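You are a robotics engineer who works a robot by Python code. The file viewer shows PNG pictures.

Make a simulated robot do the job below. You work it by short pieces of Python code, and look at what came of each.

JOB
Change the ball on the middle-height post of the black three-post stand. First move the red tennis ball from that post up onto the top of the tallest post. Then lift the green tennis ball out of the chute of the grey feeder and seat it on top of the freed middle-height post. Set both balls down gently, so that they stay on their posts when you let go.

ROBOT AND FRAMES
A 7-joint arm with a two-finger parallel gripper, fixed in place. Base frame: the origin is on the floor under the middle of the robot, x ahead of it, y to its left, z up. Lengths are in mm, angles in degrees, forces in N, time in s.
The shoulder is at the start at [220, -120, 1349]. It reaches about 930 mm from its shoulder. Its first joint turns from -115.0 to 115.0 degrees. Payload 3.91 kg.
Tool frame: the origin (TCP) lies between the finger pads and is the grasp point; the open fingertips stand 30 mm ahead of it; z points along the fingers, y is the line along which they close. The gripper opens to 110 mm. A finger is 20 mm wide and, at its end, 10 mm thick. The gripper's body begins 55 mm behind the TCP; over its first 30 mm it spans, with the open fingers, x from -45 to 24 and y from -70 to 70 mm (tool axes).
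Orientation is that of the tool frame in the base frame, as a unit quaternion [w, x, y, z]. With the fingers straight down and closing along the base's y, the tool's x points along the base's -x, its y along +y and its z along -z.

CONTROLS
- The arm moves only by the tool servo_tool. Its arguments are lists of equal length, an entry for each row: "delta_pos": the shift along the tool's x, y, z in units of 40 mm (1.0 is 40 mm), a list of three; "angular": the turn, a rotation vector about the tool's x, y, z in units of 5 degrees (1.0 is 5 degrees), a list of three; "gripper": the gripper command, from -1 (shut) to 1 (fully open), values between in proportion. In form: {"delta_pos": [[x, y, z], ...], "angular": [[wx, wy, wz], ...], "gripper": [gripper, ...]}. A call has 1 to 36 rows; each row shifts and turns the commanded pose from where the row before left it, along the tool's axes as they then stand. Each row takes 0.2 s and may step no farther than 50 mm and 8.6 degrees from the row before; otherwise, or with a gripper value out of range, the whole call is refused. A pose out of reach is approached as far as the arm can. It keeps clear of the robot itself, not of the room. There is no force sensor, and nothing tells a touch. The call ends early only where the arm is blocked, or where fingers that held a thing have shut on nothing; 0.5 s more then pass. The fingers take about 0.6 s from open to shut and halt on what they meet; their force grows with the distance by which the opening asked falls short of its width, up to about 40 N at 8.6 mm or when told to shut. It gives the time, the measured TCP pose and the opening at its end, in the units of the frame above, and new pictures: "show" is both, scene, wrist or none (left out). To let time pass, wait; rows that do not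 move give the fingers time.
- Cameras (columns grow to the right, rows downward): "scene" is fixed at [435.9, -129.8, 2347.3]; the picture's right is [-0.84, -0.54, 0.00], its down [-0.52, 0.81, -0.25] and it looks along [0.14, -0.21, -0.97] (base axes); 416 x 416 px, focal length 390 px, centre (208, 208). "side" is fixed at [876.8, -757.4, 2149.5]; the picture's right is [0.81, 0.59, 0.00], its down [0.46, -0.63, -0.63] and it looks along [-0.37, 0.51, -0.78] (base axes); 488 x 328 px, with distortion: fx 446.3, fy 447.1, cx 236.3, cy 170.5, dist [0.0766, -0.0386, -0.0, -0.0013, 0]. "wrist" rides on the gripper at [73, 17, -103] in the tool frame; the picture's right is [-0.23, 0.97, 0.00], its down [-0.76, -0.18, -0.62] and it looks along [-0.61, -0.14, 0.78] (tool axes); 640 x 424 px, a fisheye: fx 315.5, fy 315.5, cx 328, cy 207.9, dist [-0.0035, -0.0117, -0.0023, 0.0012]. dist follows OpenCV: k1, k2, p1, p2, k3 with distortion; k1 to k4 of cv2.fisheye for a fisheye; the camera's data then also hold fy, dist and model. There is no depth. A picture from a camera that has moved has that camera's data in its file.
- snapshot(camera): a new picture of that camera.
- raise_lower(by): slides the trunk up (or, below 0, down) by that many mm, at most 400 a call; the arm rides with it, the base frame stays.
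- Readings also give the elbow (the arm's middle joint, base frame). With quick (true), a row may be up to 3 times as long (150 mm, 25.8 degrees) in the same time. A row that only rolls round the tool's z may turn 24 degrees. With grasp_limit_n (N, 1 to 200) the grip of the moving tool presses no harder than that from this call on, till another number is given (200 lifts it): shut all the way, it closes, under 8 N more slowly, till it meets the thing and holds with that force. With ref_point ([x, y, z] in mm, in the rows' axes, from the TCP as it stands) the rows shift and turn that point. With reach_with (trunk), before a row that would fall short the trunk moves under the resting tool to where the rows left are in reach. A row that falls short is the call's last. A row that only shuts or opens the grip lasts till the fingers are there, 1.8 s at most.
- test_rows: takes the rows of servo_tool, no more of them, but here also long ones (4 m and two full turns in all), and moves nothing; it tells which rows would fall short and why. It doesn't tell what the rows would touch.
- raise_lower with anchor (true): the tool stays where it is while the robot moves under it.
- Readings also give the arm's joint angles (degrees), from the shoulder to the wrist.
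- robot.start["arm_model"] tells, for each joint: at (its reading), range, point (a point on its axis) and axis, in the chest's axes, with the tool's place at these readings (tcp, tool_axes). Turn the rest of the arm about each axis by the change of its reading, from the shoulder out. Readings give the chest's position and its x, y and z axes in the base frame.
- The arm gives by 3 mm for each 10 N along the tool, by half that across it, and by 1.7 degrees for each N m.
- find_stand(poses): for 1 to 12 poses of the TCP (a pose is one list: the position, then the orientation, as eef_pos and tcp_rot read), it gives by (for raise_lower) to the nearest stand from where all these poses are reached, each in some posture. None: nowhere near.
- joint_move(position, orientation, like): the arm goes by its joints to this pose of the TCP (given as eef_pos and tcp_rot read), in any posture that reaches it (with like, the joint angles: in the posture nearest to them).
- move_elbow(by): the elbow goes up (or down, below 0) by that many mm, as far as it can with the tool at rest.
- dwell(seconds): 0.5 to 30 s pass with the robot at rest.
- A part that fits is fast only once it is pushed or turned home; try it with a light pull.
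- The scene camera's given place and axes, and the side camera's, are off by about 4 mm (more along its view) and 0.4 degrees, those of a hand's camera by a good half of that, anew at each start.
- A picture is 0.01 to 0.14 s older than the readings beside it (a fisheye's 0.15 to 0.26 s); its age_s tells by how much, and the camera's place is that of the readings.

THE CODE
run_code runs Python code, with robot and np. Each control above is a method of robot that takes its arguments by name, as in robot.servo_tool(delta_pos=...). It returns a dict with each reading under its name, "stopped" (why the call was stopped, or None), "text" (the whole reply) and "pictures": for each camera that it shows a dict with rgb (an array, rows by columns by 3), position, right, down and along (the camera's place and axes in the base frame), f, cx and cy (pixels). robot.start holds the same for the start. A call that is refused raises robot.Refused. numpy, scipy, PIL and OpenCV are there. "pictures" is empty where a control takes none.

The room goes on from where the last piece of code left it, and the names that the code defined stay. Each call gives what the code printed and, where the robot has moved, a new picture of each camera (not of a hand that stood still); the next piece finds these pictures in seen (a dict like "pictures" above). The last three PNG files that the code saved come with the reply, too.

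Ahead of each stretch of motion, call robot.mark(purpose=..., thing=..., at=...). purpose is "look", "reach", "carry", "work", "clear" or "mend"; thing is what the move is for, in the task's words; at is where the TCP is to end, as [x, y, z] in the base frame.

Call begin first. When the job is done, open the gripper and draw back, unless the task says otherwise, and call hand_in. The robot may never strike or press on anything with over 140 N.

Request:
begin()

```text
The code runs in /workdir/runs/start0.
t: 0.0
eef_pos: [491.8, -260.7, 1669.8]
tcp_rot: [0.0, 0.0, 1.0, 0.0]
gripper_width: 109.9
joint angles: [26.2, -6.3, -1.0, 77.7, -0.1, 108.6, -27.2]
elbow: [217.0, -116.8, 1730.6]
trunk travel left (down, up): [-924.0, 66.0]
chest position: [220.7, 0.1, 1348.9]
chest axes: [[1.0, 0.0, -0.0006], [0.0, 1.0, 0.0006], [0.0006, -0.0006, 1.0]]
at 0 s; pictures: scene, wrist, side
```

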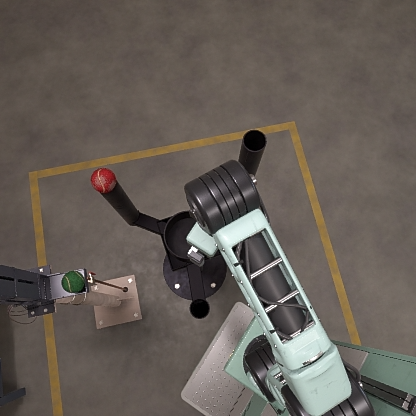

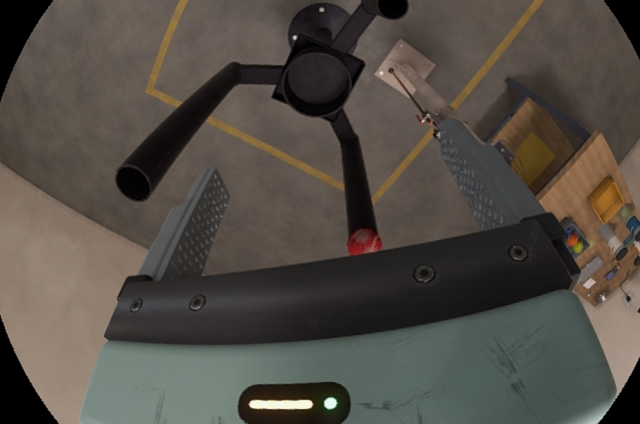

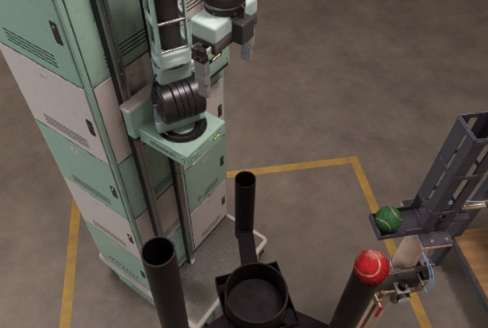

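```python
from PIL import Image
import cv2
s=robot.start
print({k:v for k,v in s.items() if k not in('pictures',)})
for k,p in s['pictures'].items():
    print(k,{a:b for a,b in p.items() if a!='rgb'})
    im=Image.fromarray(p['rgb']); im.resize((im.width*3,im.height*3),Image.LANCZOS).save(k+'_big.png')
```

```text
{'stopped': None, 'text': 't: 0.0\neef_pos: [491.8, -260.7, 1669.8]\ntcp_rot: [0.0, 0.0, 1.0, 0.0]\ngripper_width: 109.9\njoint angles: [26.2, -6.3, -1.0, 77.7, -0.1, 108.6, -27.2]\nelbow: [217.0, -116.8, 1730.6]\ntrunk travel left (down, up): [-924.0, 66.0]\nchest position: [220.7, 0.1, 1348.9]\nchest axes: [[1.0, 0.0, -0.0006], [0.0, 1.0, 0.0006], [0.0006, -0.0006, 1.0]]', 't': 0.0, 'eef_pos': [491.8, -260.7, 1669.8], 'tcp_rot': [0.0, 0.0, 1.0, 0.0], 'gripper_width': 109.9, 'joint angles': [26.2, -6.3, -1.0, 77.7, -0.1, 108.6, -27.2], 'elbow': [217.0, -116.8, 1730.6], 'trunk travel left (down, up)': [-924.0, 66.0], 'chest position': [220.7, 0.1, 1348.9], 'chest axes': [[1.0, 0.0, -0.0006], [0.0, 1.0, 0.0006], [0.0006, -0.0006, 1.0]], 'arm_model': {'at': [26.22, -6.28, -0.97, 77.7, -0.12, 108.57, -27.22], 'range': [[-112.0, 112.0], [-18.0, 155.0], [-147.0, 147.0], [2.0, 147.0], [-164.0, 164.0], [-115.0, 115.0], [-172.0, 172.0]], 'point': [[-0.8, -119.2, -99.6], [-0.8, -119.2, 0.4], [-12.1, -113.6, 114.2], [-4.9, -117.8, 383.9], [75.6, -159.2, 454.5], [269.5, -258.9, 528.0], [269.5, -259.0, 458.0]], 'axis': [[0.0006, -0.0006, -1.0], [0.4418, 0.8971, -0.0003], [-0.0987, 0.0489, 0.9939], [0.4569, 0.8895, 0.0016], [0.8427, -0.4334, 0.3193], [0.4575, 0.8892, -0.0004], [0.0006, -0.0007, -1.0]], 'slides': [False, False, False, False, False, False, False], 'tcp': [269.6, -259.1, 323.0], 'tool_axes': [[-1.0, 0.0001, -0.0006], [0.0001, 1.0, -0.0007], [0.0006, -0.0007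, -1.0]]}}
scene {'position': array([ 435.9, -129.8, 2347.3]), 'right': array([-0.8417, -0.5399,  0.    ]), 'down': array([-0.5225,  0.8145, -0.2523]), 'along': array([ 0.1362, -0.2123, -0.9677]), 'f': 390.3, 'cx': 208.0, 'cy': 208.0, 'age_s': 0.027}
wrist {'position': array([ 419.3, -243.6, 1772.2]), 'right': array([0.2272, 0.9739, 0.0018]), 'down': array([ 0.7618, -0.1788,  0.6226]), 'along': array([ 0.6067, -0.1401, -0.7825]), 'f': 315.5, 'cx': 328.0, 'cy': 207.9, 'fy': 315.5, 'dist': array([-0.0035, -0.0117, -0.0023,  0.0012]), 'model': 'fisheye', 'age_s': 0.176}
side {'position': array([ 876.8, -757.4, 2149.5]), 'right': array([0.8079, 0.5893, 0.    ]), 'down': array([ 0.457 , -0.6266, -0.6312]), 'along': array([-0.372 ,  0.51  , -0.7756]), 'f': 446.3, 'cx': 236.3, 'cy': 170.5, 'fy': 447.1, 'dist': array([ 0.0766, -0.0386, -0.    , -0.0013,  0.    ]), 'model': 'radial', 'age_s': 0.054}
at 0 s; pictures: scene_big.png, wrist_big.png, side_big.png
```

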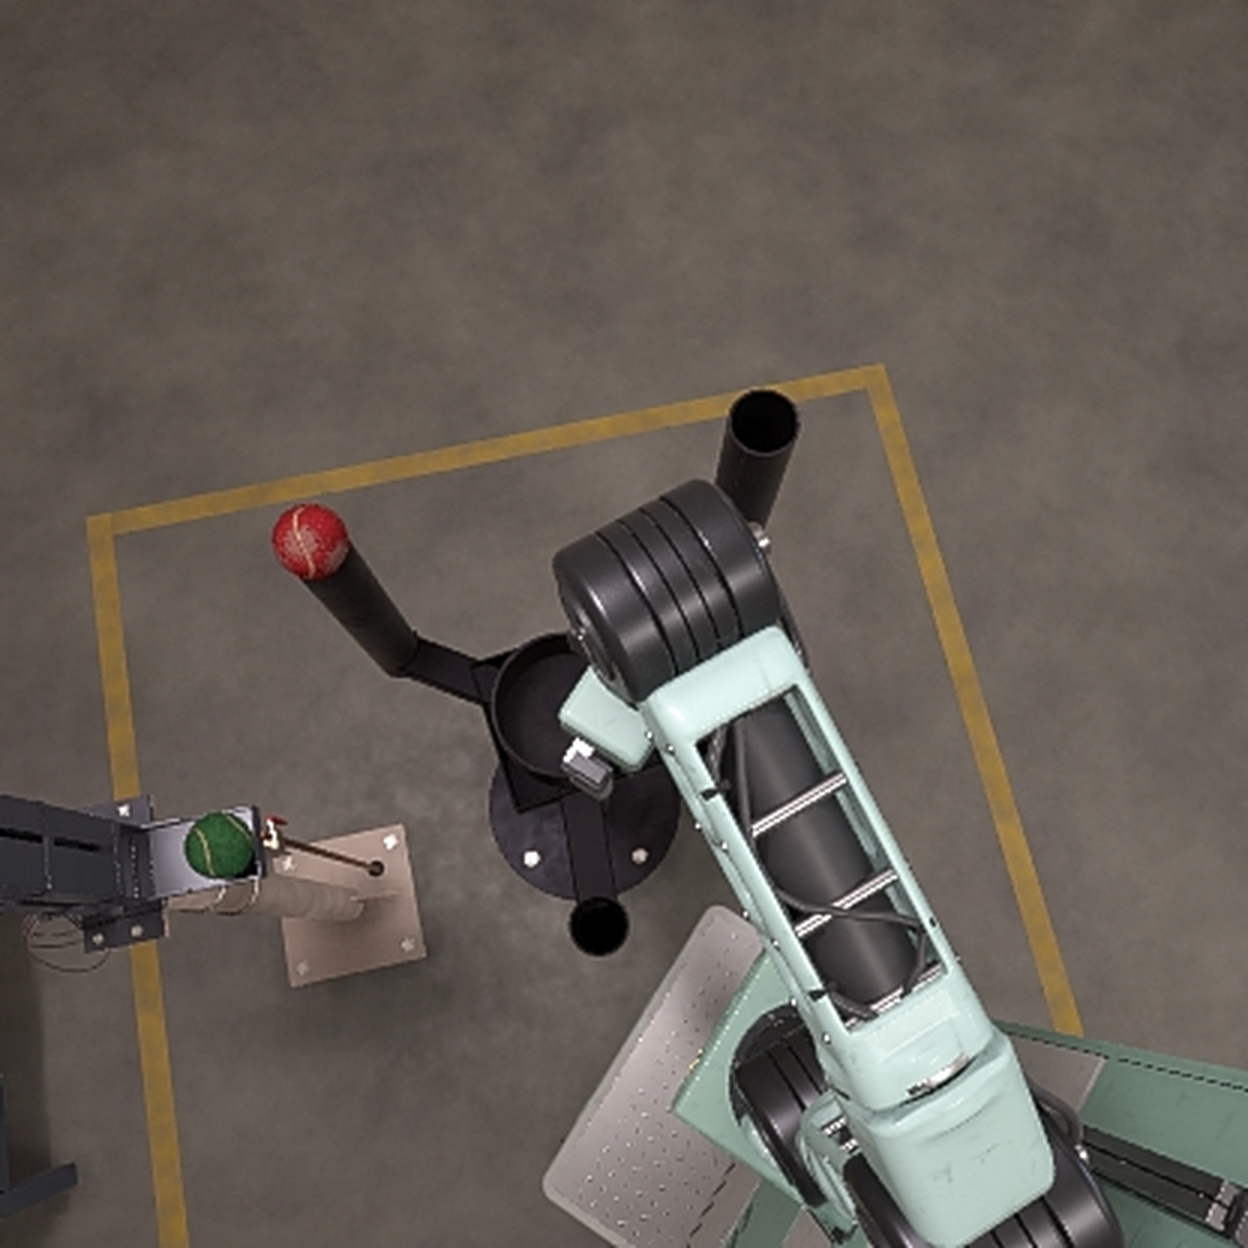

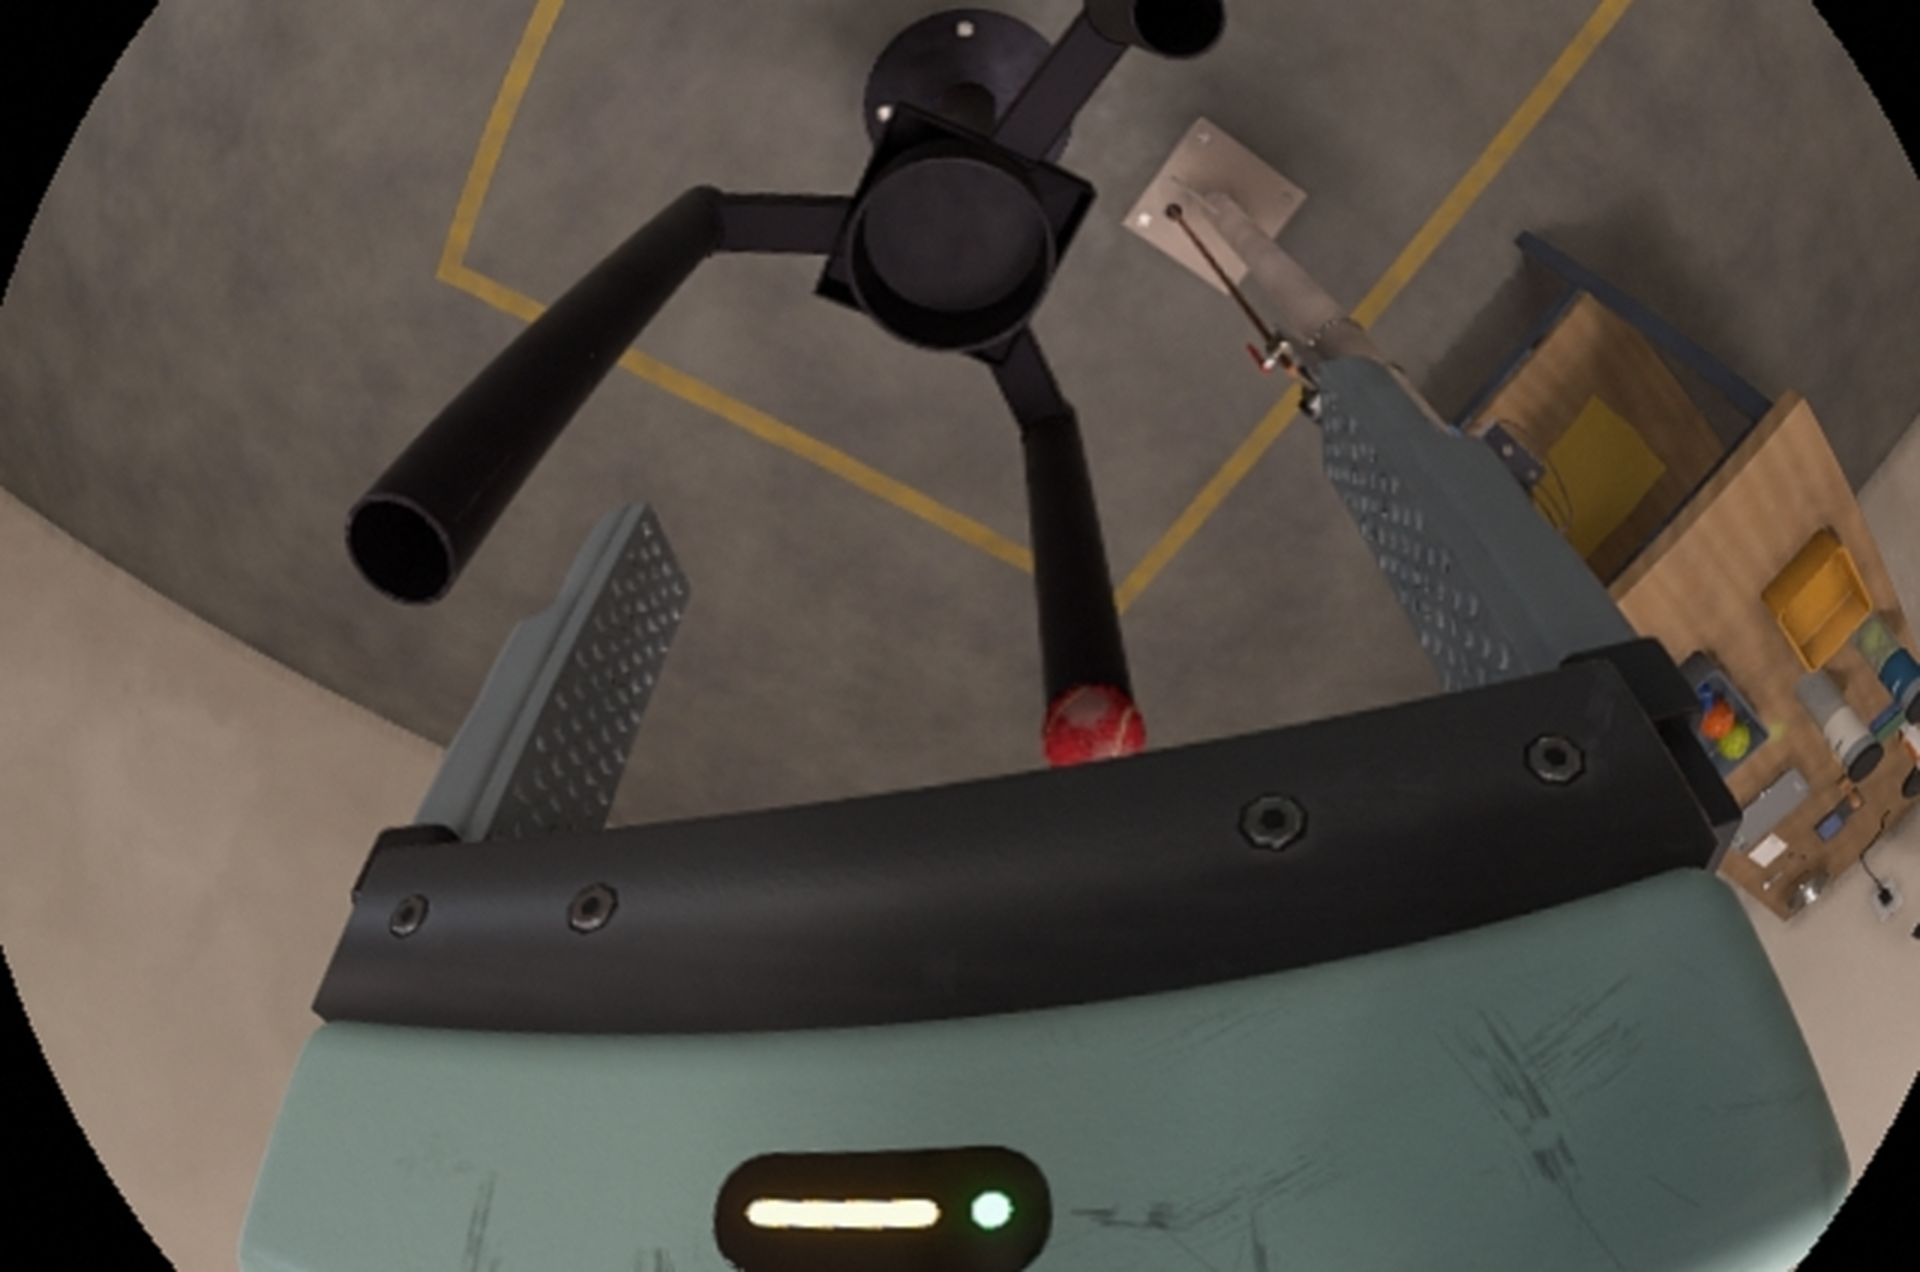

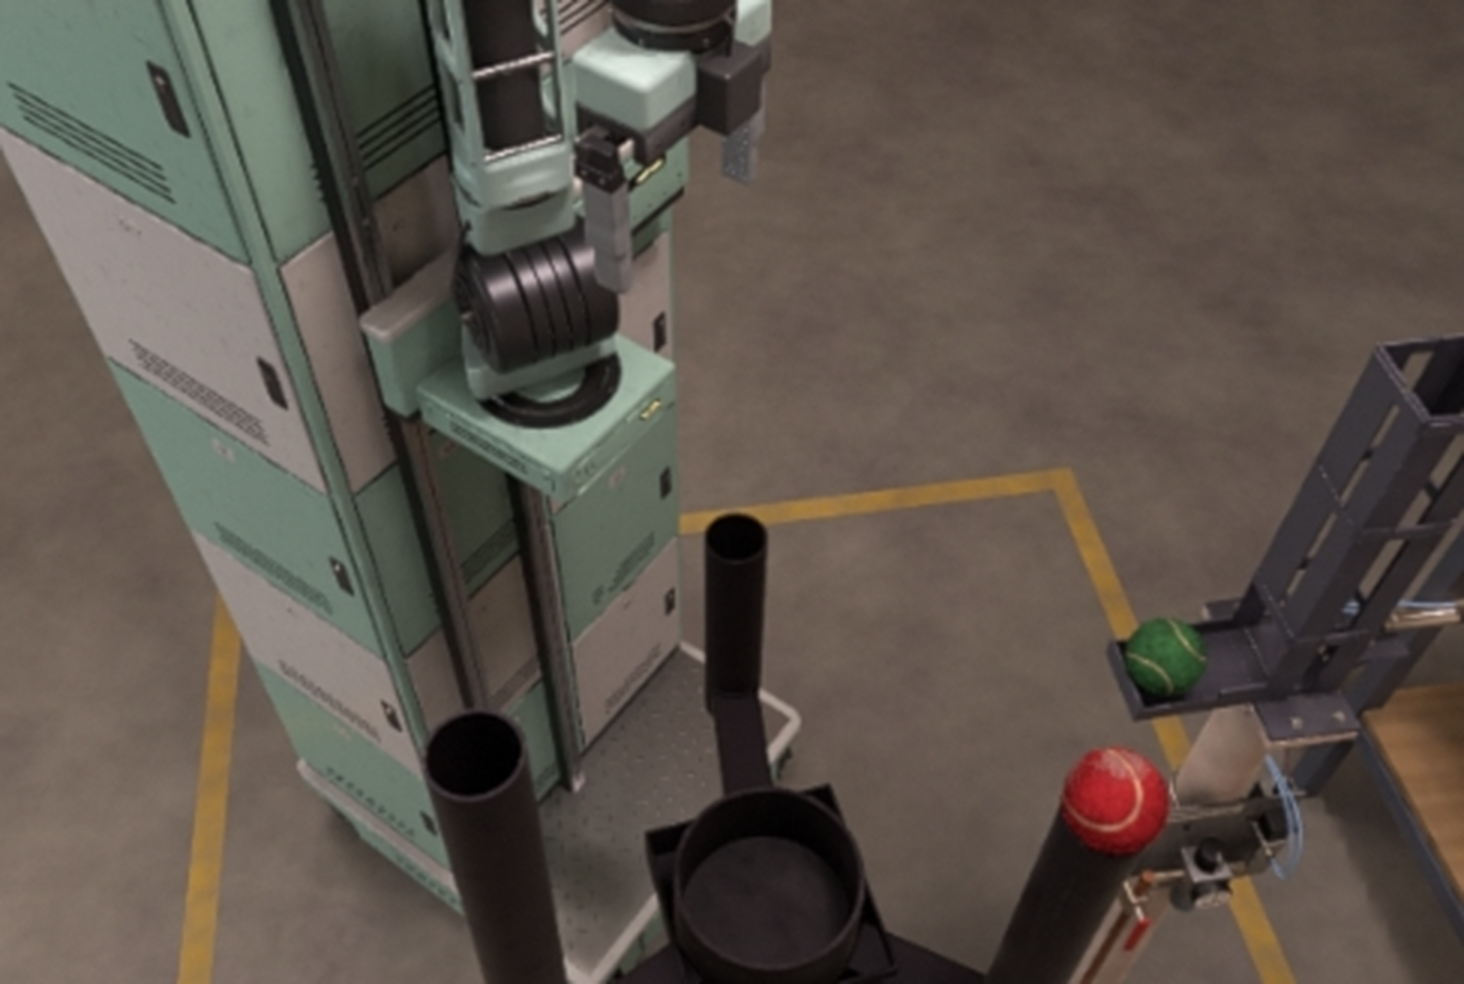

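```python
from scipy.spatial.transform import Rotation as Rot
from scipy.optimize import least_squares
def K_of(p): return np.array([[p['f'],0,p['cx']],[0,p.get('fy',p['f']),p['cy']],[0,0,1.]])
def R_of(p):
    M=np.stack([p['right'],p['down'],p['along']],1).astype(float)
    u,_,vt=np.linalg.svd(M); return u@vt
def ray(p,uv):
    uv=np.array(uv,float).reshape(-1,1,2); K=K_of(p)
    m=p.get('model')
    if m=='fisheye': n=cv2.fisheye.undistortPoints(uv,K,np.array(p['dist'],float))
    elif m=='radial': n=cv2.undistortPoints(uv,K,np.array(p['dist'],float))
    else: n=cv2.undistortPoints(uv,K,None)
    n=n.reshape(-1,2); d=np.c_[n,np.ones(len(n))]@R_of(p).T
    d/=np.linalg.norm(d,axis=1)[:,None]
    return d if len(d)>1 else d[0]
def proj(p,X):
    X=np.array(X,float).reshape(-1,3); c=(X-p['position'])@R_of(p); K=K_of(p); m=p.get('model')
    if m=='fisheye':
        r=np.hypot(c[:,0],c[:,1]); th=np.arctan2(r,c[:,2]); k=p['dist']
        td=th*(1+k[0]*th**2+k[1]*th**4+k[2]*th**6+k[3]*th**8)
        uv=np.c_[K[0,0]*td*c[:,0]/r+K[0,2],K[1,1]*td*c[:,1]/r+K[1,2]]
    else:
        uv=cv2.projectPoints(c.reshape(-1,1,3),np.zeros(3),np.zeros(3),K,np.array(p['dist'],float) if m=='radial' else None)[0].reshape(-1,2)
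    return uv if len(uv)>1 else uv[0]
def tri(obs):
    A=np.zeros((3,3));b=np.zeros(3)
    for p,uv in obs:
        d=ray(p,uv);M=np.eye(3)-np.outer(d,d);A+=M;b+=M@p['position']
    X=np.linalg.solve(A,b)
    return X,[np.round(proj(p,X)-np.array(uv),1) for p,uv in obs]
def crop(p,x0,y0,x1,y1,k,name,gamma=1.0):
    a=p['rgb'][y0:y1,x0:x1].astype(float)/255
    a=(a**gamma*255).astype(np.uint8)
    im=Image.fromarray(a).resize(((x1-x0)*k,(y1-y0)*k),Image.BICUBIC)
    if name: im.save(name)
    return im
P0=robot.start['pictures'];sc,wr,sd=P0['scene'],P0['wrist'],P0['side']
np.set_printoptions(precision=1,suppress=True)
def t3(*o): return [(p,np.array(uv)/3) for p,uv in o]
print('red',tri(t3((sc,(310,541)),(sd,(1116,800)),(wr,(1094,732)))))
print('red',tri(t3((sc,(310,541)),(sd,(1116,800)))))
print('green',tri(t3((sc,(219,845)),(sd,(1166,657)))))
print('tall',tri(t3((sc,(763,421)),(sd,(476,754)),(wr,(401,548)))))
print('tall',tri(t3((sc,(763,421)),(sd,(476,754)))))
print('short',tri(t3((sc,(599,927)),(sd,(736,537)))))
crop(sc,0,250,120,330,10,'a.png',0.7);crop(sd,355,100,488,270,7,'b.png',0.7)
```

```text
red (array([ 852.5, -267.1, 1346.3]), [array([ 2.3, -0.8]), array([1.7, 0.3]), array([ 2.3, -0.1])])
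red (array([ 853. , -264.2, 1344.3]), [array([1.7, 0.2]), array([ 2.4, -0.1])])
green (array([ 822.7,   19.9, 1134.6]), [array([2.2, 0.1]), array([ 2.5, -0.2])])
tall (array([ 552.6, -530.3, 1473.6]), [array([ 2.3, -1.1]), array([ 2.1, -0.4]), array([ 2. , -0.3])])
tall (array([ 552.8, -529.3, 1470.6]), [array([ 1.9, -0.3]), array([2.8, 0.1])])
short (array([ 452.3, -122.2, 1174.4]), [array([ 2.2, -0.1]), array([ 2.3, -0. ])])
at 0 s; pictures: a.png, b.png
```

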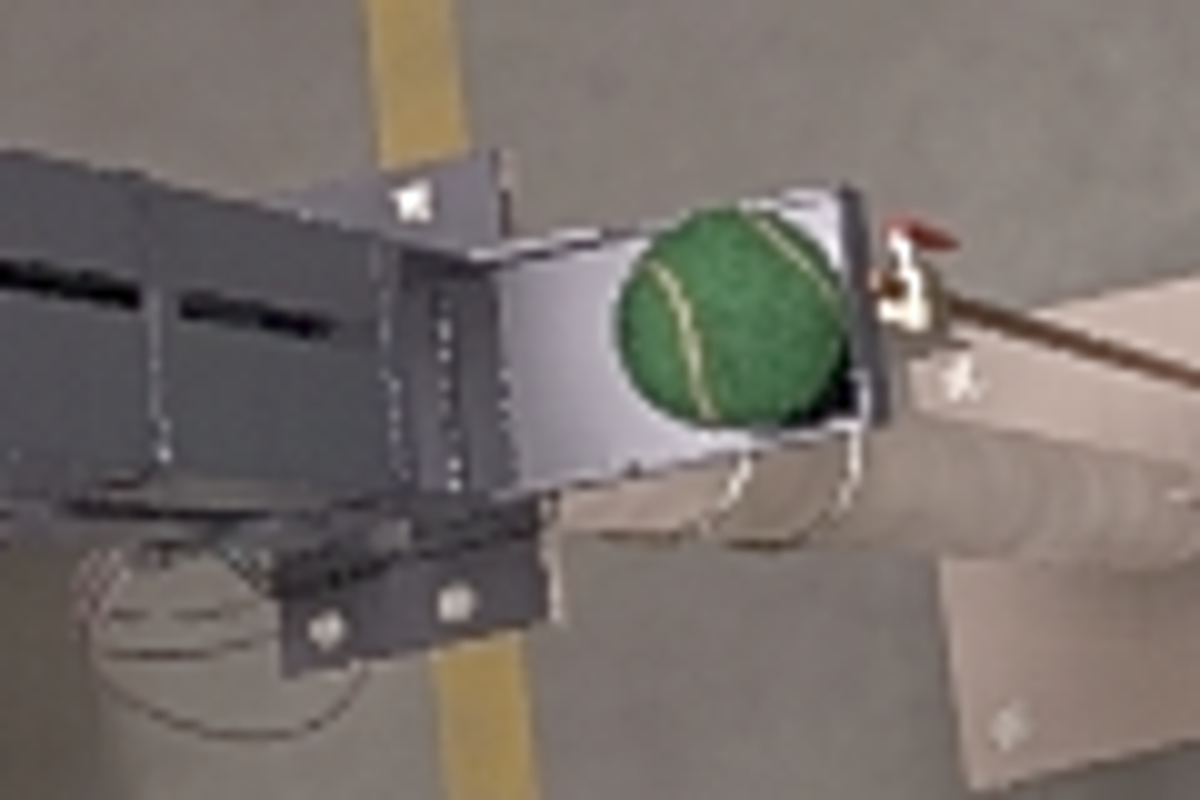

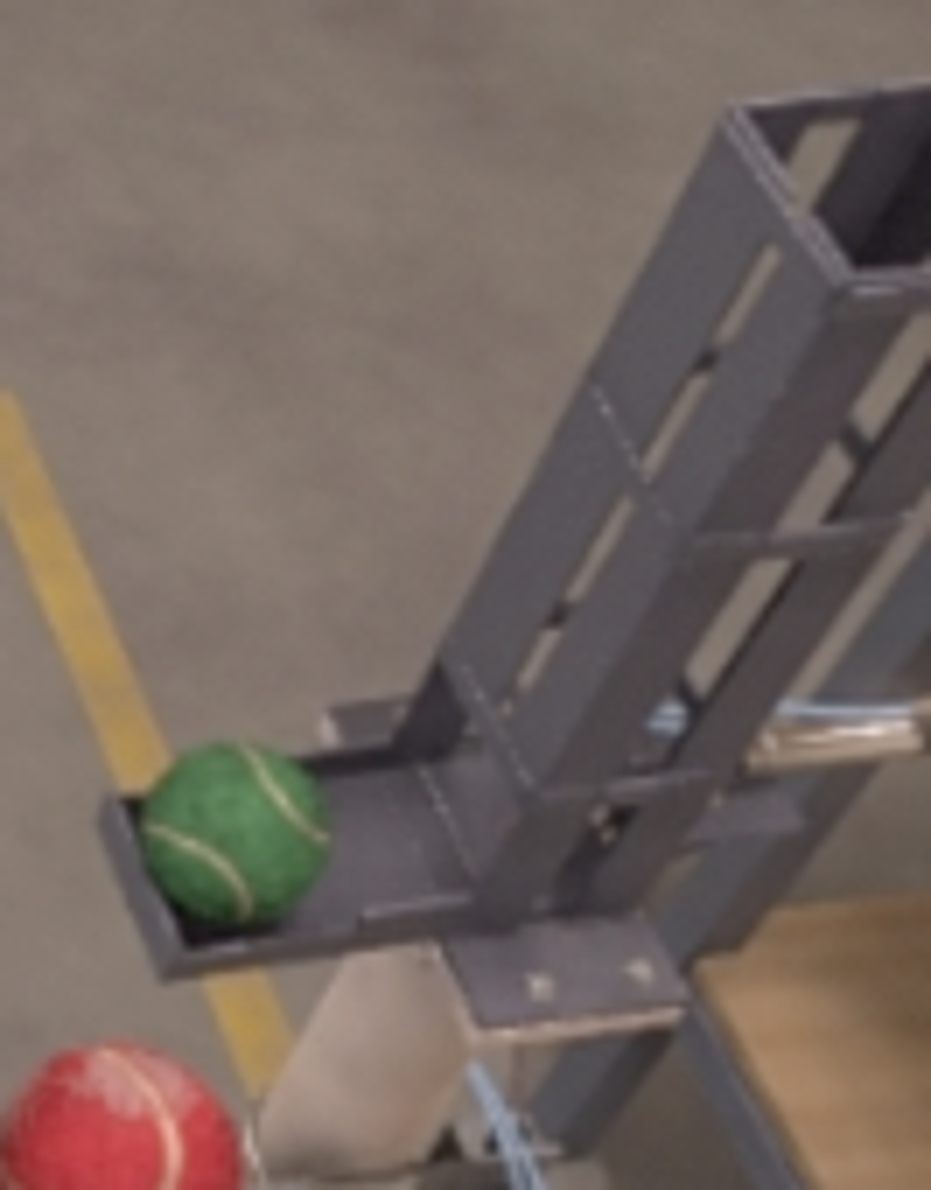

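```python
def A_(x,y): return (sc,(x/10,250+y/10))
def B_(x,y): return (sd,(355+x/7,100+y/7))
print('end wall near corner',tri([A_(852,187),B_(168,955)]))
print('end wall far corner',tri([A_(880,424),B_(105,797)]))
print('plate bolt',tri([A_(410,200),B_(540,985)]))
print('plate corner',tri([A_(498,150),B_(478,1028)]))
print('plate corner far',tri([A_(550,622),B_(322,712)]))
print('opening top near',tri([A_(378,238),B_(535,792)]))
print('opening top far',tri([A_(405,485),B_(447,655)]))
print('band near',tri([A_(140,178),B_(690,545)]))
print('band far',tri([A_(165,470),B_(590,382)]))
crop(sc,80,160,130,210,16,'a.png',0.6);crop(sd,340,240,400,300,14,'b.png',0.6)
ims=[crop(sc,235,122,275,162,12,None,0.5),crop(sd,138,231,178,271,12,None,0.5),crop(wr,110,158,158,206,10,None,0.5)]
W=Image.new('RGB',(1440,480));[W.paste(i,(480*k,0)) for k,i in enumerate(ims)];W.save('c.png')
```

```text
end wall near corner (array([ 823.1,  -29.4, 1111.5]), [array([1.9, 0.1]), array([ 2.3, -0.2])])
end wall far corner (array([ 772.5,   24.5, 1108.7]), [array([1.9, 0.1]), array([ 2.1, -0.2])])
plate bolt (array([ 940.9,   50. , 1100.7]), [array([2.2, 0.2]), array([ 2.7, -0.3])])
plate corner (array([ 929.7,   23.2, 1094.3]), [array([2.3, 0.2]), array([ 2.8, -0.2])])
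plate corner far (array([ 825.1,  128.9, 1092.3]), [array([2.6, 0.1]), array([ 2.8, -0.3])])
opening top near (array([ 903.6,   50.3, 1198.1]), [array([1.8, 0.1]), array([ 2.1, -0.2])])
opening top far (array([ 856.1,  102.6, 1185.6]), [array([2.3, 0.1]), array([ 2.5, -0.3])])
band near (array([ 904.3,   48.1, 1344.7]), [array([1.9, 0.2]), array([ 2.2, -0.4])])
band far (array([ 853.5,  101.6, 1341.2]), [array([2. , 0.1]), array([ 2.1, -0.4])])
at 0 s; pictures: a.png, b.png, c.png
```

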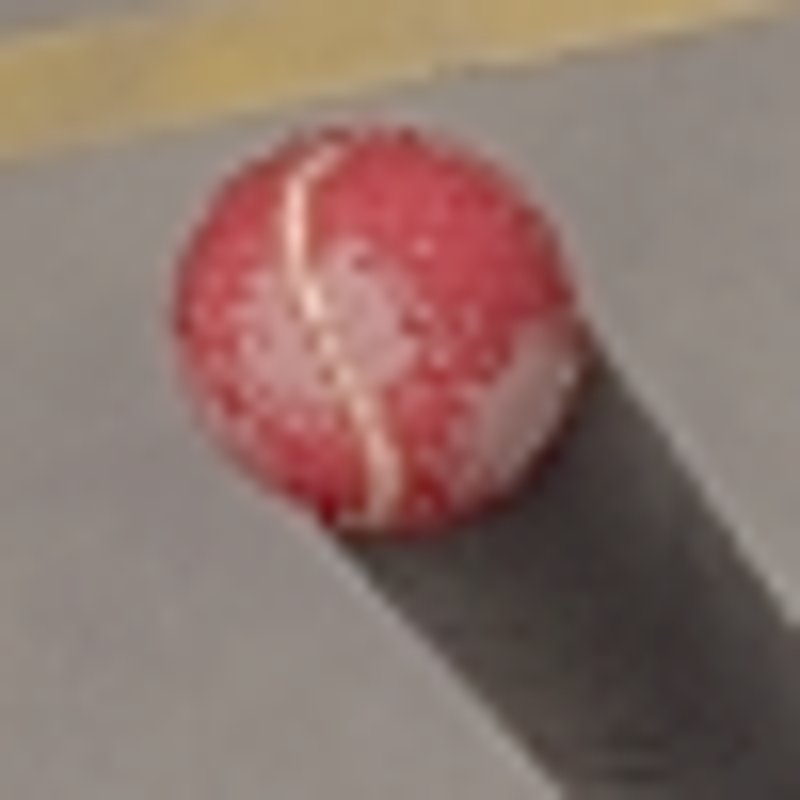

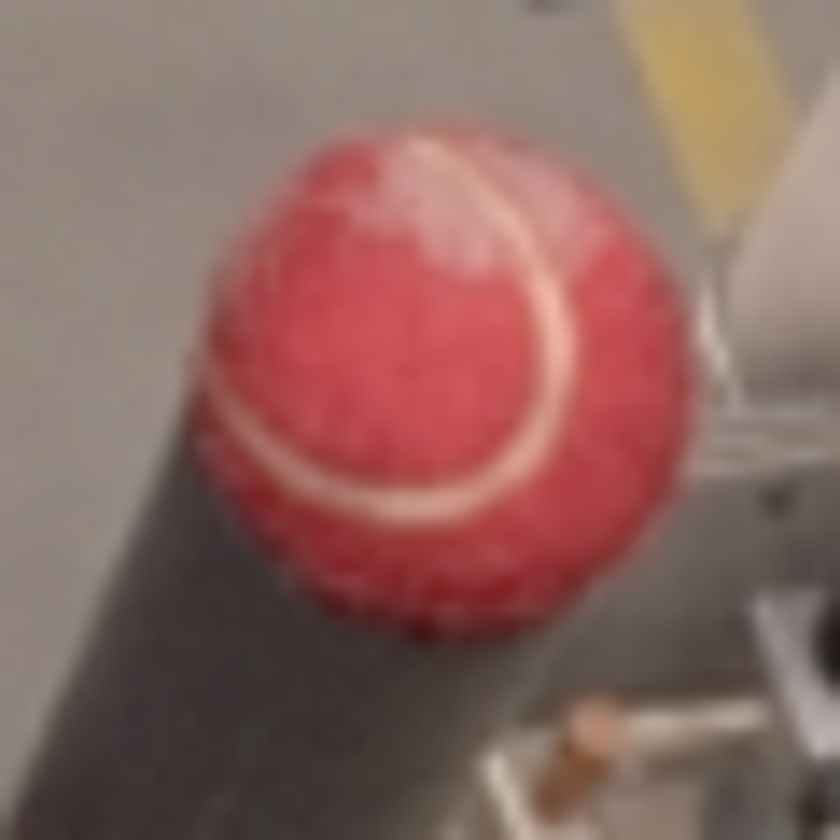

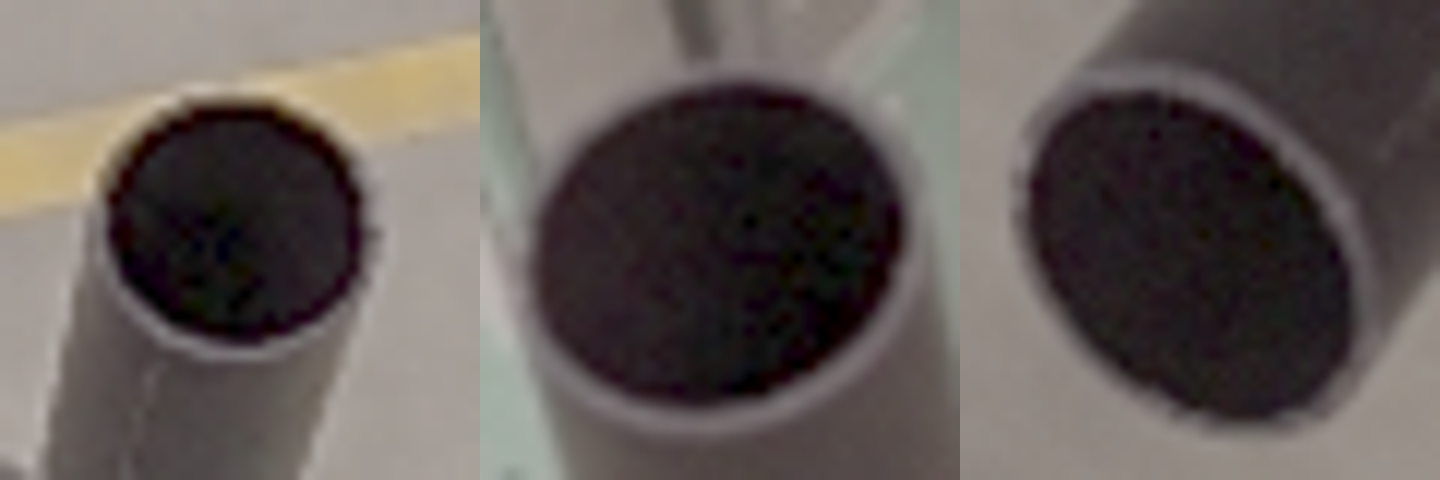

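```python
from scipy.spatial.transform import Slerp
R0=Rot.from_matrix(np.diag([-1.,1,-1]))
def ori(yaw,tilt): return Rot.from_euler('z',yaw,degrees=True)*Rot.from_euler('y',-tilt,degrees=True)*R0
def q_of(R): x,y,z,w=R.as_quat(); return [w,x,y,z]
def pose(r): w,x,y,z=r['tcp_rot']; return np.array(r['eef_pos'],float),Rot.from_quat([x,y,z,w])
def bez(ctrl,m=400):
    t=np.linspace(0,1,m)[:,None,None]; P=np.repeat(np.array(ctrl,float)[None],m,0)
    while P.shape[1]>1: P=(1-t)*P[:,:-1]+t*P[:,1:]
    return P[:,0]
def prof(n,a=0.3,b=0.35):
    t=(np.arange(n)+0.5)/n
    v=np.minimum(1,np.minimum(np.sin(np.minimum(t/a,1)*np.pi/2),np.sin(np.minimum((1-t)/b,1)*np.pi/2)))
    return np.cumsum(v)/v.sum()
def path(ctrl,Ra,Rb,n,rs=(0,1),a=0.3,b=0.35):
    C=bez(ctrl); L=np.r_[0,np.cumsum(np.linalg.norm(np.diff(C,axis=0),axis=1))]
    s=prof(n,a,b); Ps=np.stack([np.interp(s*L[-1],L,C[:,i]) for i in range(3)],1)
    u=np.clip((s-rs[0])/(rs[1]-rs[0]),0,1)
    Rs=Slerp([0,1],Rot.concatenate([Ra,Rb]))(u)
    return [(Ps[i],Rs[i]) for i in range(n)]
def rows(p,R,poses,g):
    dp=[];an=[]
    for P,Q in poses:
        dp.append((R.inv().apply(P-p)/40).tolist()); an.append((np.degrees((R.inv()*Q).as_rotvec())/5).tolist()); p,R=P,Q
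    g=[float(g)]*len(dp) if np.isscalar(g) else [float(x) for x in g]
    print('rows',len(dp),'max step',round(40*np.linalg.norm(dp,axis=1).max(),1),'max turn',round(5*np.linalg.norm(an,axis=1).max(),1))
    return dict(delta_pos=dp,angular=an,gripper=g)
red=np.array([852.5,-266.5,1346.]);tall=np.array([552.6,-530.3,1473.]);green=np.array([822.7,19,1136.])
Rr=ori(-13,20);Rt=ori(-48,20);Rg=ori(43.5,20)
Z=lambda R:R.apply([0,0,1.])
ps=[list(red-15*Z(Rr))+q_of(Rr),list(red-15*Z(Rr)+[0,0,90])+q_of(Rr),list(tall+[0,0,21]-15*Z(Rt))+q_of(Rt),list(tall+[0,0,100]-15*Z(Rt))+q_of(Rt),list(green-15*Z(Rg))+q_of(Rg)]
print(robot.find_stand(poses=[[float(x) for x in p] for p in ps])['text'])
p,R=pose(robot.start)
pre=red-100*Z(Rr)
pl=path([p,p+[130,0,-30],pre-90*Z(Rr),pre],R,Rr,14,rs=(0,0.9))
rw=rows(p,R,pl,1)
print(pre,robot.test_rows(**rw)['text'])
```

```text
by: 0.0
rows 14 max step 38.3 max turn 2.5
[ 819.2 -258.8 1440. ] every row is in reach
at 0 s; pictures: scene, wrist, side
```

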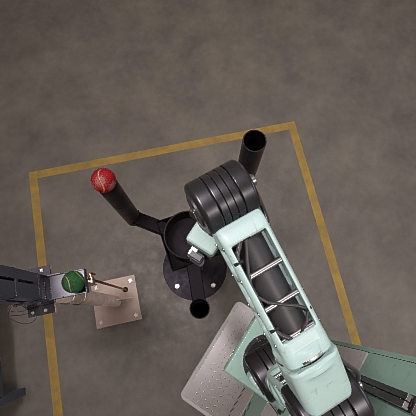

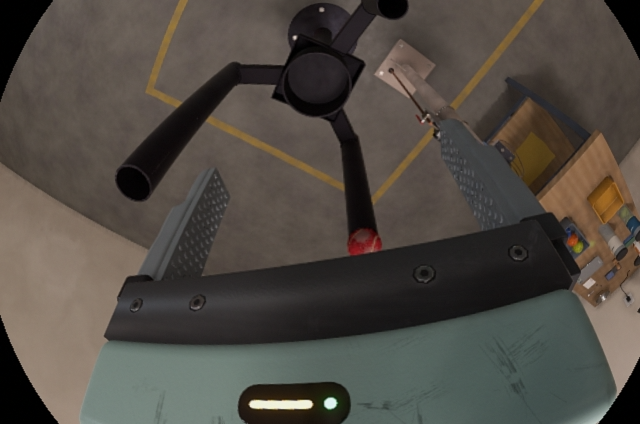

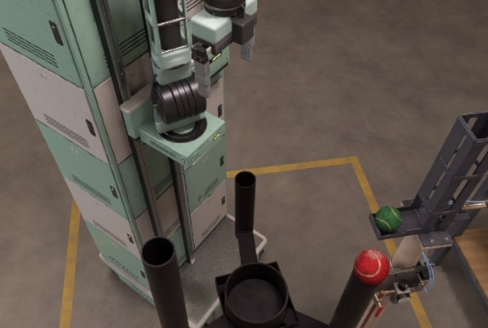

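```python
robot.mark(purpose='reach',thing='red tennis ball',at=[float(x) for x in red-15*Z(Rr)])
r=robot.servo_tool(**rw)
print(r['text'])
```

```text
t: 3.9
eef_pos: [819.4, -258.7, 1441.5]
tcp_rot: [0.17, 0.109, 0.979, -0.018]
gripper_width: 109.9
joint angles: [15.0, 26.7, 2.9, 76.1, -1.7, 57.5, 0.8]
elbow: [419.9, -171.3, 1673.3]
joints allow a turn about the tool's z of: [200.0, -200.0]
trunk travel left (down, up): [-924.0, 66.0]
chest position: [222.7, -0.1, 1348.2]
chest axes: [[1.0, 0.0, -0.001], [0.0, 1.0, 0.0007], [0.001, -0.0007, 1.0]]
at 4 s; pictures: scene, wrist, side
```

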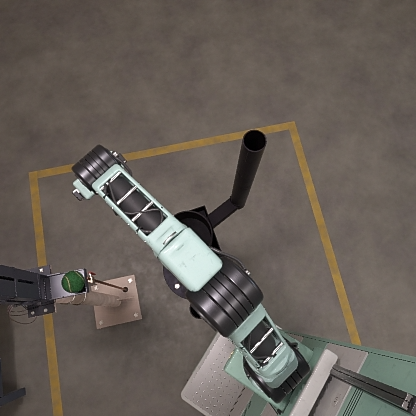

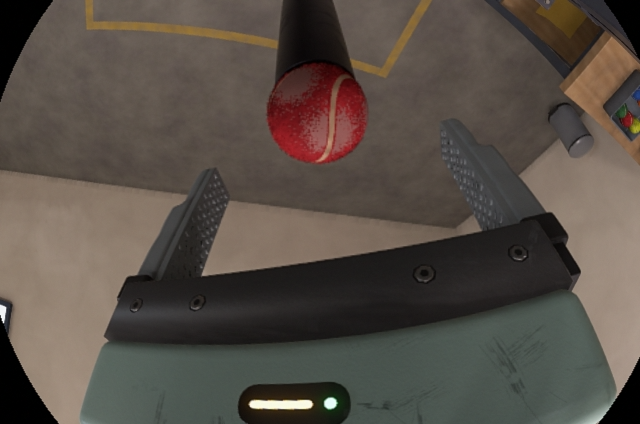

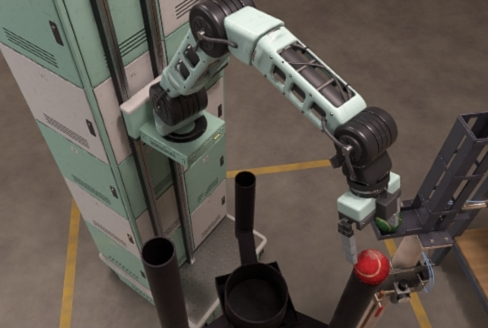

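```python
from scipy.ndimage import map_coordinates, gaussian_filter1d
from PIL import ImageDraw
np.set_printoptions(precision=2,suppress=True)
P1=dict(seen); r1=r
def samp(p,uv):
    return np.stack([map_coordinates(p['rgb'][...,c].astype(float),[uv[...,1]-.5,uv[...,0]-.5],order=1,mode='nearest') for c in range(3)],-1)
def edges(p,uv,w,sig=0.6):
    t=np.roll(uv,-1,0)-np.roll(uv,1,0); n=np.c_[t[:,1],-t[:,0]]; n/=np.linalg.norm(n,axis=1)[:,None]
    if ((uv-uv.mean(0))*n).sum()<0: n=-n
    s=np.arange(-w,w+.01,0.1); S=samp(p,uv[:,None]+s[None,:,None]*n[:,None])
    G=np.linalg.norm(gaussian_filter1d(S,sig/0.1,axis=1,order=1),axis=2); i=G.argmax(1)
    return uv+s[i][:,None]*n,G.max(1)*10
def cone_pts(p,d,a,n=90):
    e1=np.cross(d,p['down']);e1/=np.linalg.norm(e1);e2=np.cross(d,e1);t=np.arange(n)*2*np.pi/n
    return proj(p,p['position']+300*(np.cos(a)*d+np.sin(a)*(np.cos(t)[:,None]*e1+np.sin(t)[:,None]*e2)))
def fit_ball(p,uv,rad_px,mask=None,ws=(4,2.5,2)):
    d=ray(p,uv);a=rad_px/p['f']
    for w in ws:
        E,g=edges(p,cone_pts(p,d,a),w)
        if mask is not None: E=E[mask(E)]
        D=ray(p,E)
        f=lambda x:(np.arccos(np.clip(D@ray(p,x[:2]),-1,1))-x[2])*p['f']
        o=least_squares(f,np.r_[proj(p,p['position']+300*d),a],loss='cauchy',f_scale=0.4,x_scale=[1,1,.003])
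        d=ray(p,o.x[:2]);a=o.x[2]
    return dict(uv=o.x[:2],d=d,a=a,E=E,C=cone_pts(p,d,a),mad=np.median(abs(o.fun)),p=p)
def show(fs,name,size=450):
    W=Image.new('RGB',(size*min(3,len(fs)),size*((len(fs)+2)//3)))
    for j,f in enumerate(fs):
        c=f['C'].mean(0);h=int(np.abs(f['C']-c).max()*1.4)+2;x0,y0=int(c[0])-h,int(c[1])-h;k=size/(2*h)
        im=Image.fromarray(((f['p']['rgb']/255.)**.6*255).astype(np.uint8)).crop((x0,y0,x0+2*h,y0+2*h)).resize((size,size),Image.BICUBIC);dr=ImageDraw.Draw(im)
        dr.line([tuple((q-[x0,y0])*k) for q in np.r_[f['C'],f['C'][:1]]],fill=(0,255,255))
        for q in f['E']: x,y=(q-[x0,y0])*k; dr.ellipse([x-1,y-1,x+1,y+1],fill=(255,255,0))
        W.paste(im,(size*(j%3),size*(j//3)))
    W.save(name)
fr=[fit_ball(P1['wrist'],(317,112),50),fit_ball(wr,(364.7,244.5),17,mask=lambda E:E[:,1]<249),fit_ball(sc,(103.4,180.7),12,ws=(2,1.5)),fit_ball(sd,(372,267.3),16,ws=(2.5,2))]
fg=[fit_ball(sc,(73.2,281.8),10,ws=(2,1.5)),fit_ball(sd,(388.7,219.1),12,ws=(2,1.5))]
show(fr+fg,'a.png')
X,res=tri([(f['p'],f['uv']) for f in fr]);print(X,res)
print(tri([(f['p'],f['uv']) for f in fr[:2]]))
for f in fr: print(f['uv'],f['mad'],'R',np.sin(f['a'])*np.linalg.norm(X-f['p']['position']),f['p']['position']+f['d']*33.5/np.sin(f['a']))
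Xg,res=tri([(f['p'],f['uv']) for f in fg]);print(Xg,res)
for f in fg: print(f['uv'],f['mad'],'R',np.sin(f['a'])*np.linalg.norm(Xg-f['p']['position']))
crop(P1['side'],320,170,420,300,8,'b.png',0.7)
```

```text
[ 851.06 -269.52 1350.2 ] [array([6.6, 0.2]), array([ 1.2, -1. ]), array([ 2.7, -1.9]), array([ 1.3, -0.4])]
(array([ 842.7 , -271.03, 1359.2 ]), [array([-0.3,  1.5]), array([ 0.2, -0.5])])
[317.84 113.51] 0.33164028129216067 R 33.67013683690026 [ 848.41 -273.16 1350.67]
[364.6  246.02] 0.318812255128852 R 33.09868684791162 [ 857.24 -272.46 1346.22]
[103.56 180.45] 0.10850725408782318 R 33.12114372745098 [ 858.76 -262.88 1338.91]
[371.63 266.94] 0.21632650011764853 R 32.784483159856634 [ 848.67 -260.58 1331.78]
[ 821.76   20.36 1133.58] [array([2.2, 0.1]), array([ 2.6, -0.2])]
[ 73.24 281.99] 0.13069023560815318 R 33.53616854799995
[388.24 218.93] 0.2558568116086725 R 34.244036633489976
at 4 s; pictures: a.png, b.png
```

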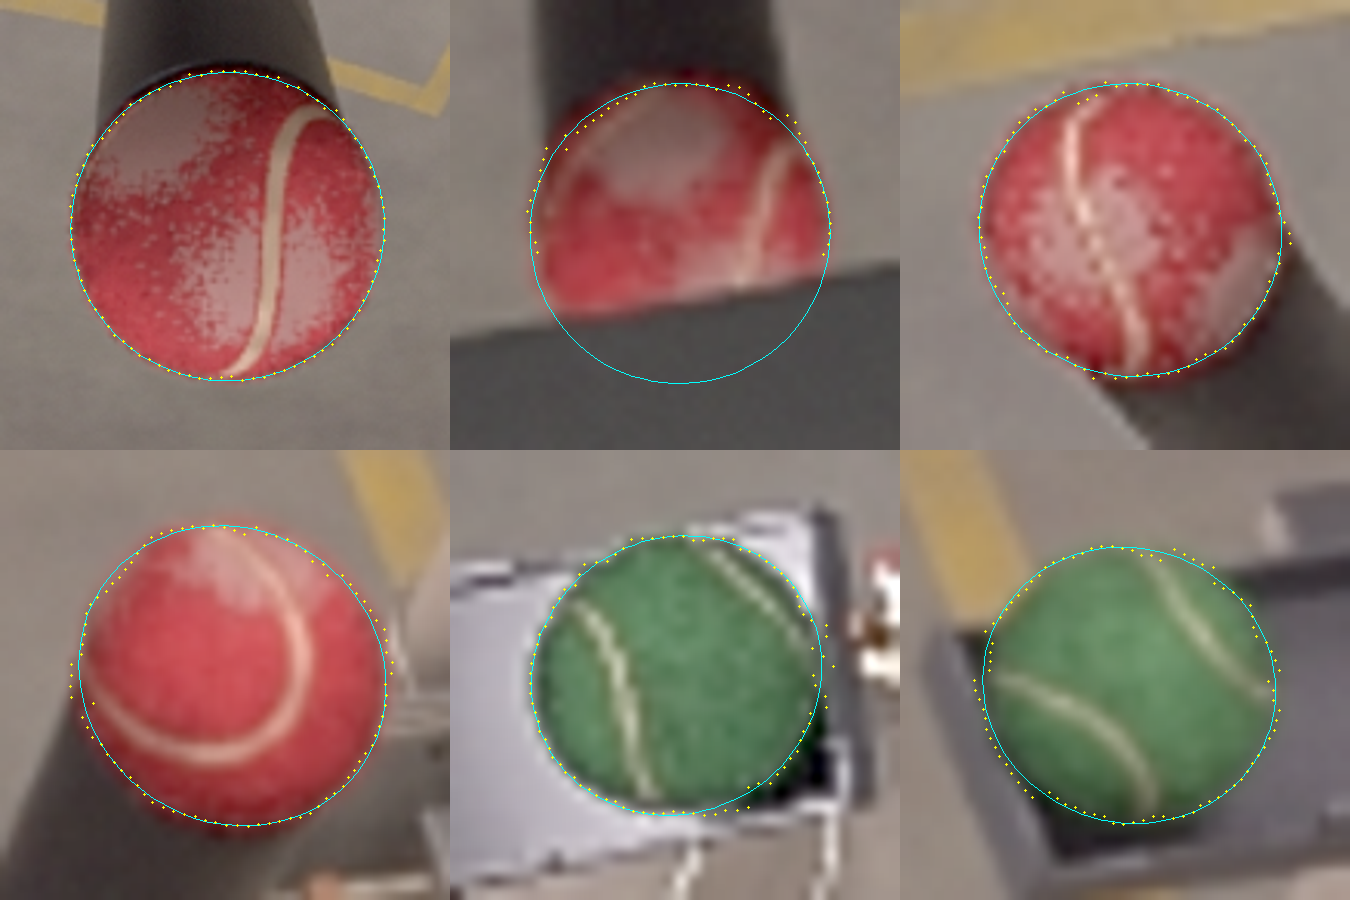

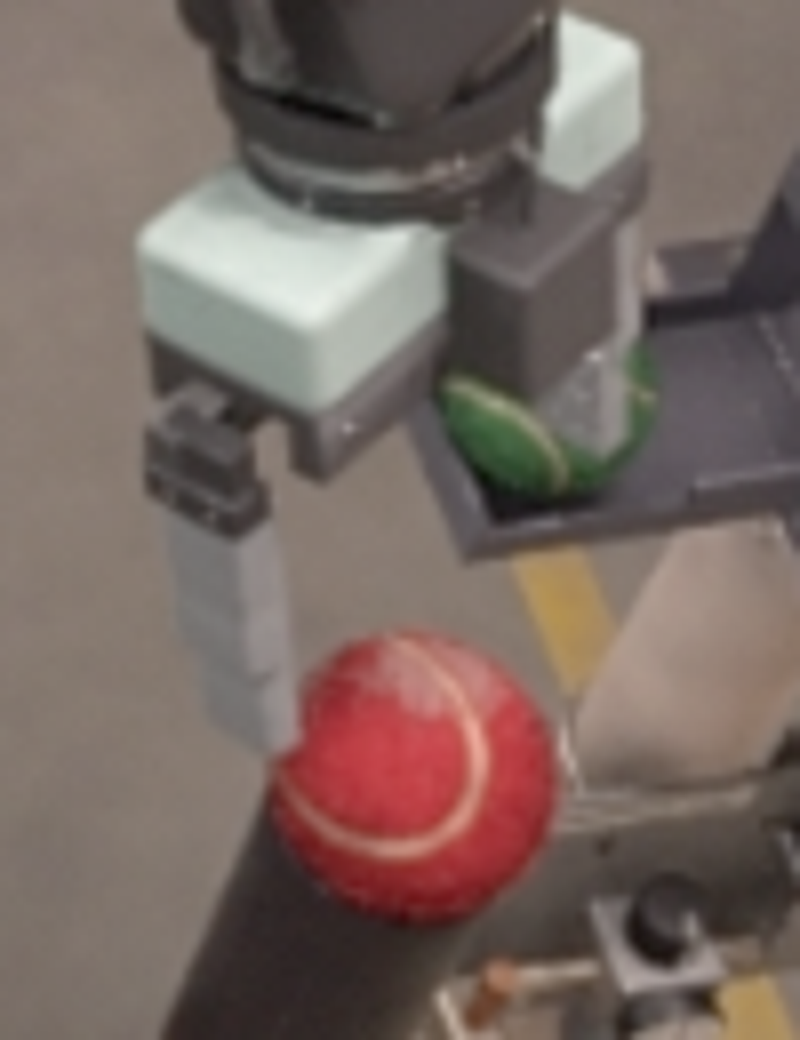

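```python
def marked(p,x0,y0,x1,y1,k,pts,gamma=.6):
    im=crop(p,x0,y0,x1,y1,k,None,gamma);dr=ImageDraw.Draw(im)
    for q in np.reshape(proj(p,pts),(-1,2)): x,y=(q-[x0,y0])*k; dr.ellipse([x-2,y-2,x+2,y+2],fill=(255,0,0))
    return im
tips=np.array([[10,-55,30],[-10,-55,30],[10,-65,30],[-10,-65,30],[10,55,30],[-10,55,30],[10,65,30],[-10,65,30.]])
p1,R1=pose(r1);T1=p1+R1.apply(tips);p0,Rs0=pose(robot.start);T0=p0+Rs0.apply(tips)
ims=[marked(P1['wrist'],185,155,245,215,10,T1),marked(P1['wrist'],420,105,480,165,10,T1),marked(sd,185,40,260,115,8,T0),marked(P1['side'],330,205,405,280,8,T1)]
W=Image.new('RGB',(1200,1200));[W.paste(i,(600*(k%2),600*(k//2))) for k,i in enumerate(ims)];W.save('a.png')
print(R1.inv().apply(P1['wrist']['position']-p1),Rs0.inv().apply(wr['position']-p0))
print((R1.inv()*Rot.from_matrix(R_of(P1['wrist']))).as_euler('xyz',degrees=True),(Rs0.inv()*Rot.from_matrix(R_of(wr))).as_euler('xyz',degrees=True))
def tiles(lst,name,h=10,k=15,cols=5):
    W=Image.new('RGB',(2*h*k*cols,2*h*k*((len(lst)+cols-1)//cols)))
    for j,(p,uv) in enumerate(lst):
        x0,y0=int(uv[0])-h,int(uv[1])-h
        im=Image.fromarray(((p['rgb']/255.)**.7*255).astype(np.uint8)).crop((x0,y0,x0+2*h,y0+2*h)).resize((2*h*k,)*2,Image.BICUBIC);dr=ImageDraw.Draw(im)
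        x,y=(np.array(uv)-[x0,y0])*k;dr.ellipse([x-2,y-2,x+2,y+2],fill=(255,0,0));dr.text((3,3),str(j)+' '+str(np.round(uv,1)),fill=(0,255,255))
        W.paste(im,(2*h*k*(j%cols),2*h*k*(j//cols)))
    W.save(name)
F={'c1':[(sc,(33,175.3)),(P1['wrist'],(384,72))],
   'c2':[(sc,(292,125.7)),(wr,(150,90.7)),(P1['wrist'],(90,25))],
   'b1':[(sc,(177,286.2)),(wr,(321.6,9.7))],
   'b2':[(sc,(130.2,280.8)),(wr,(381.4,72.8))],
   'b3':[(sc,(135.8,314.7)),(wr,(401.2,45.8))],
   'b4':[(sc,(100.8,322.7)),(wr,(428.5,66.2))]}
tiles([o for v in F.values() for o in v],'b.png')
```

```text
[  74.69   16.61 -101.04] [  72.5   17.1 -102.4]
[-38.58  -0.14 103.05] [-38.51   0.1  103.13]
at 4 s; pictures: a.png, b.png
```

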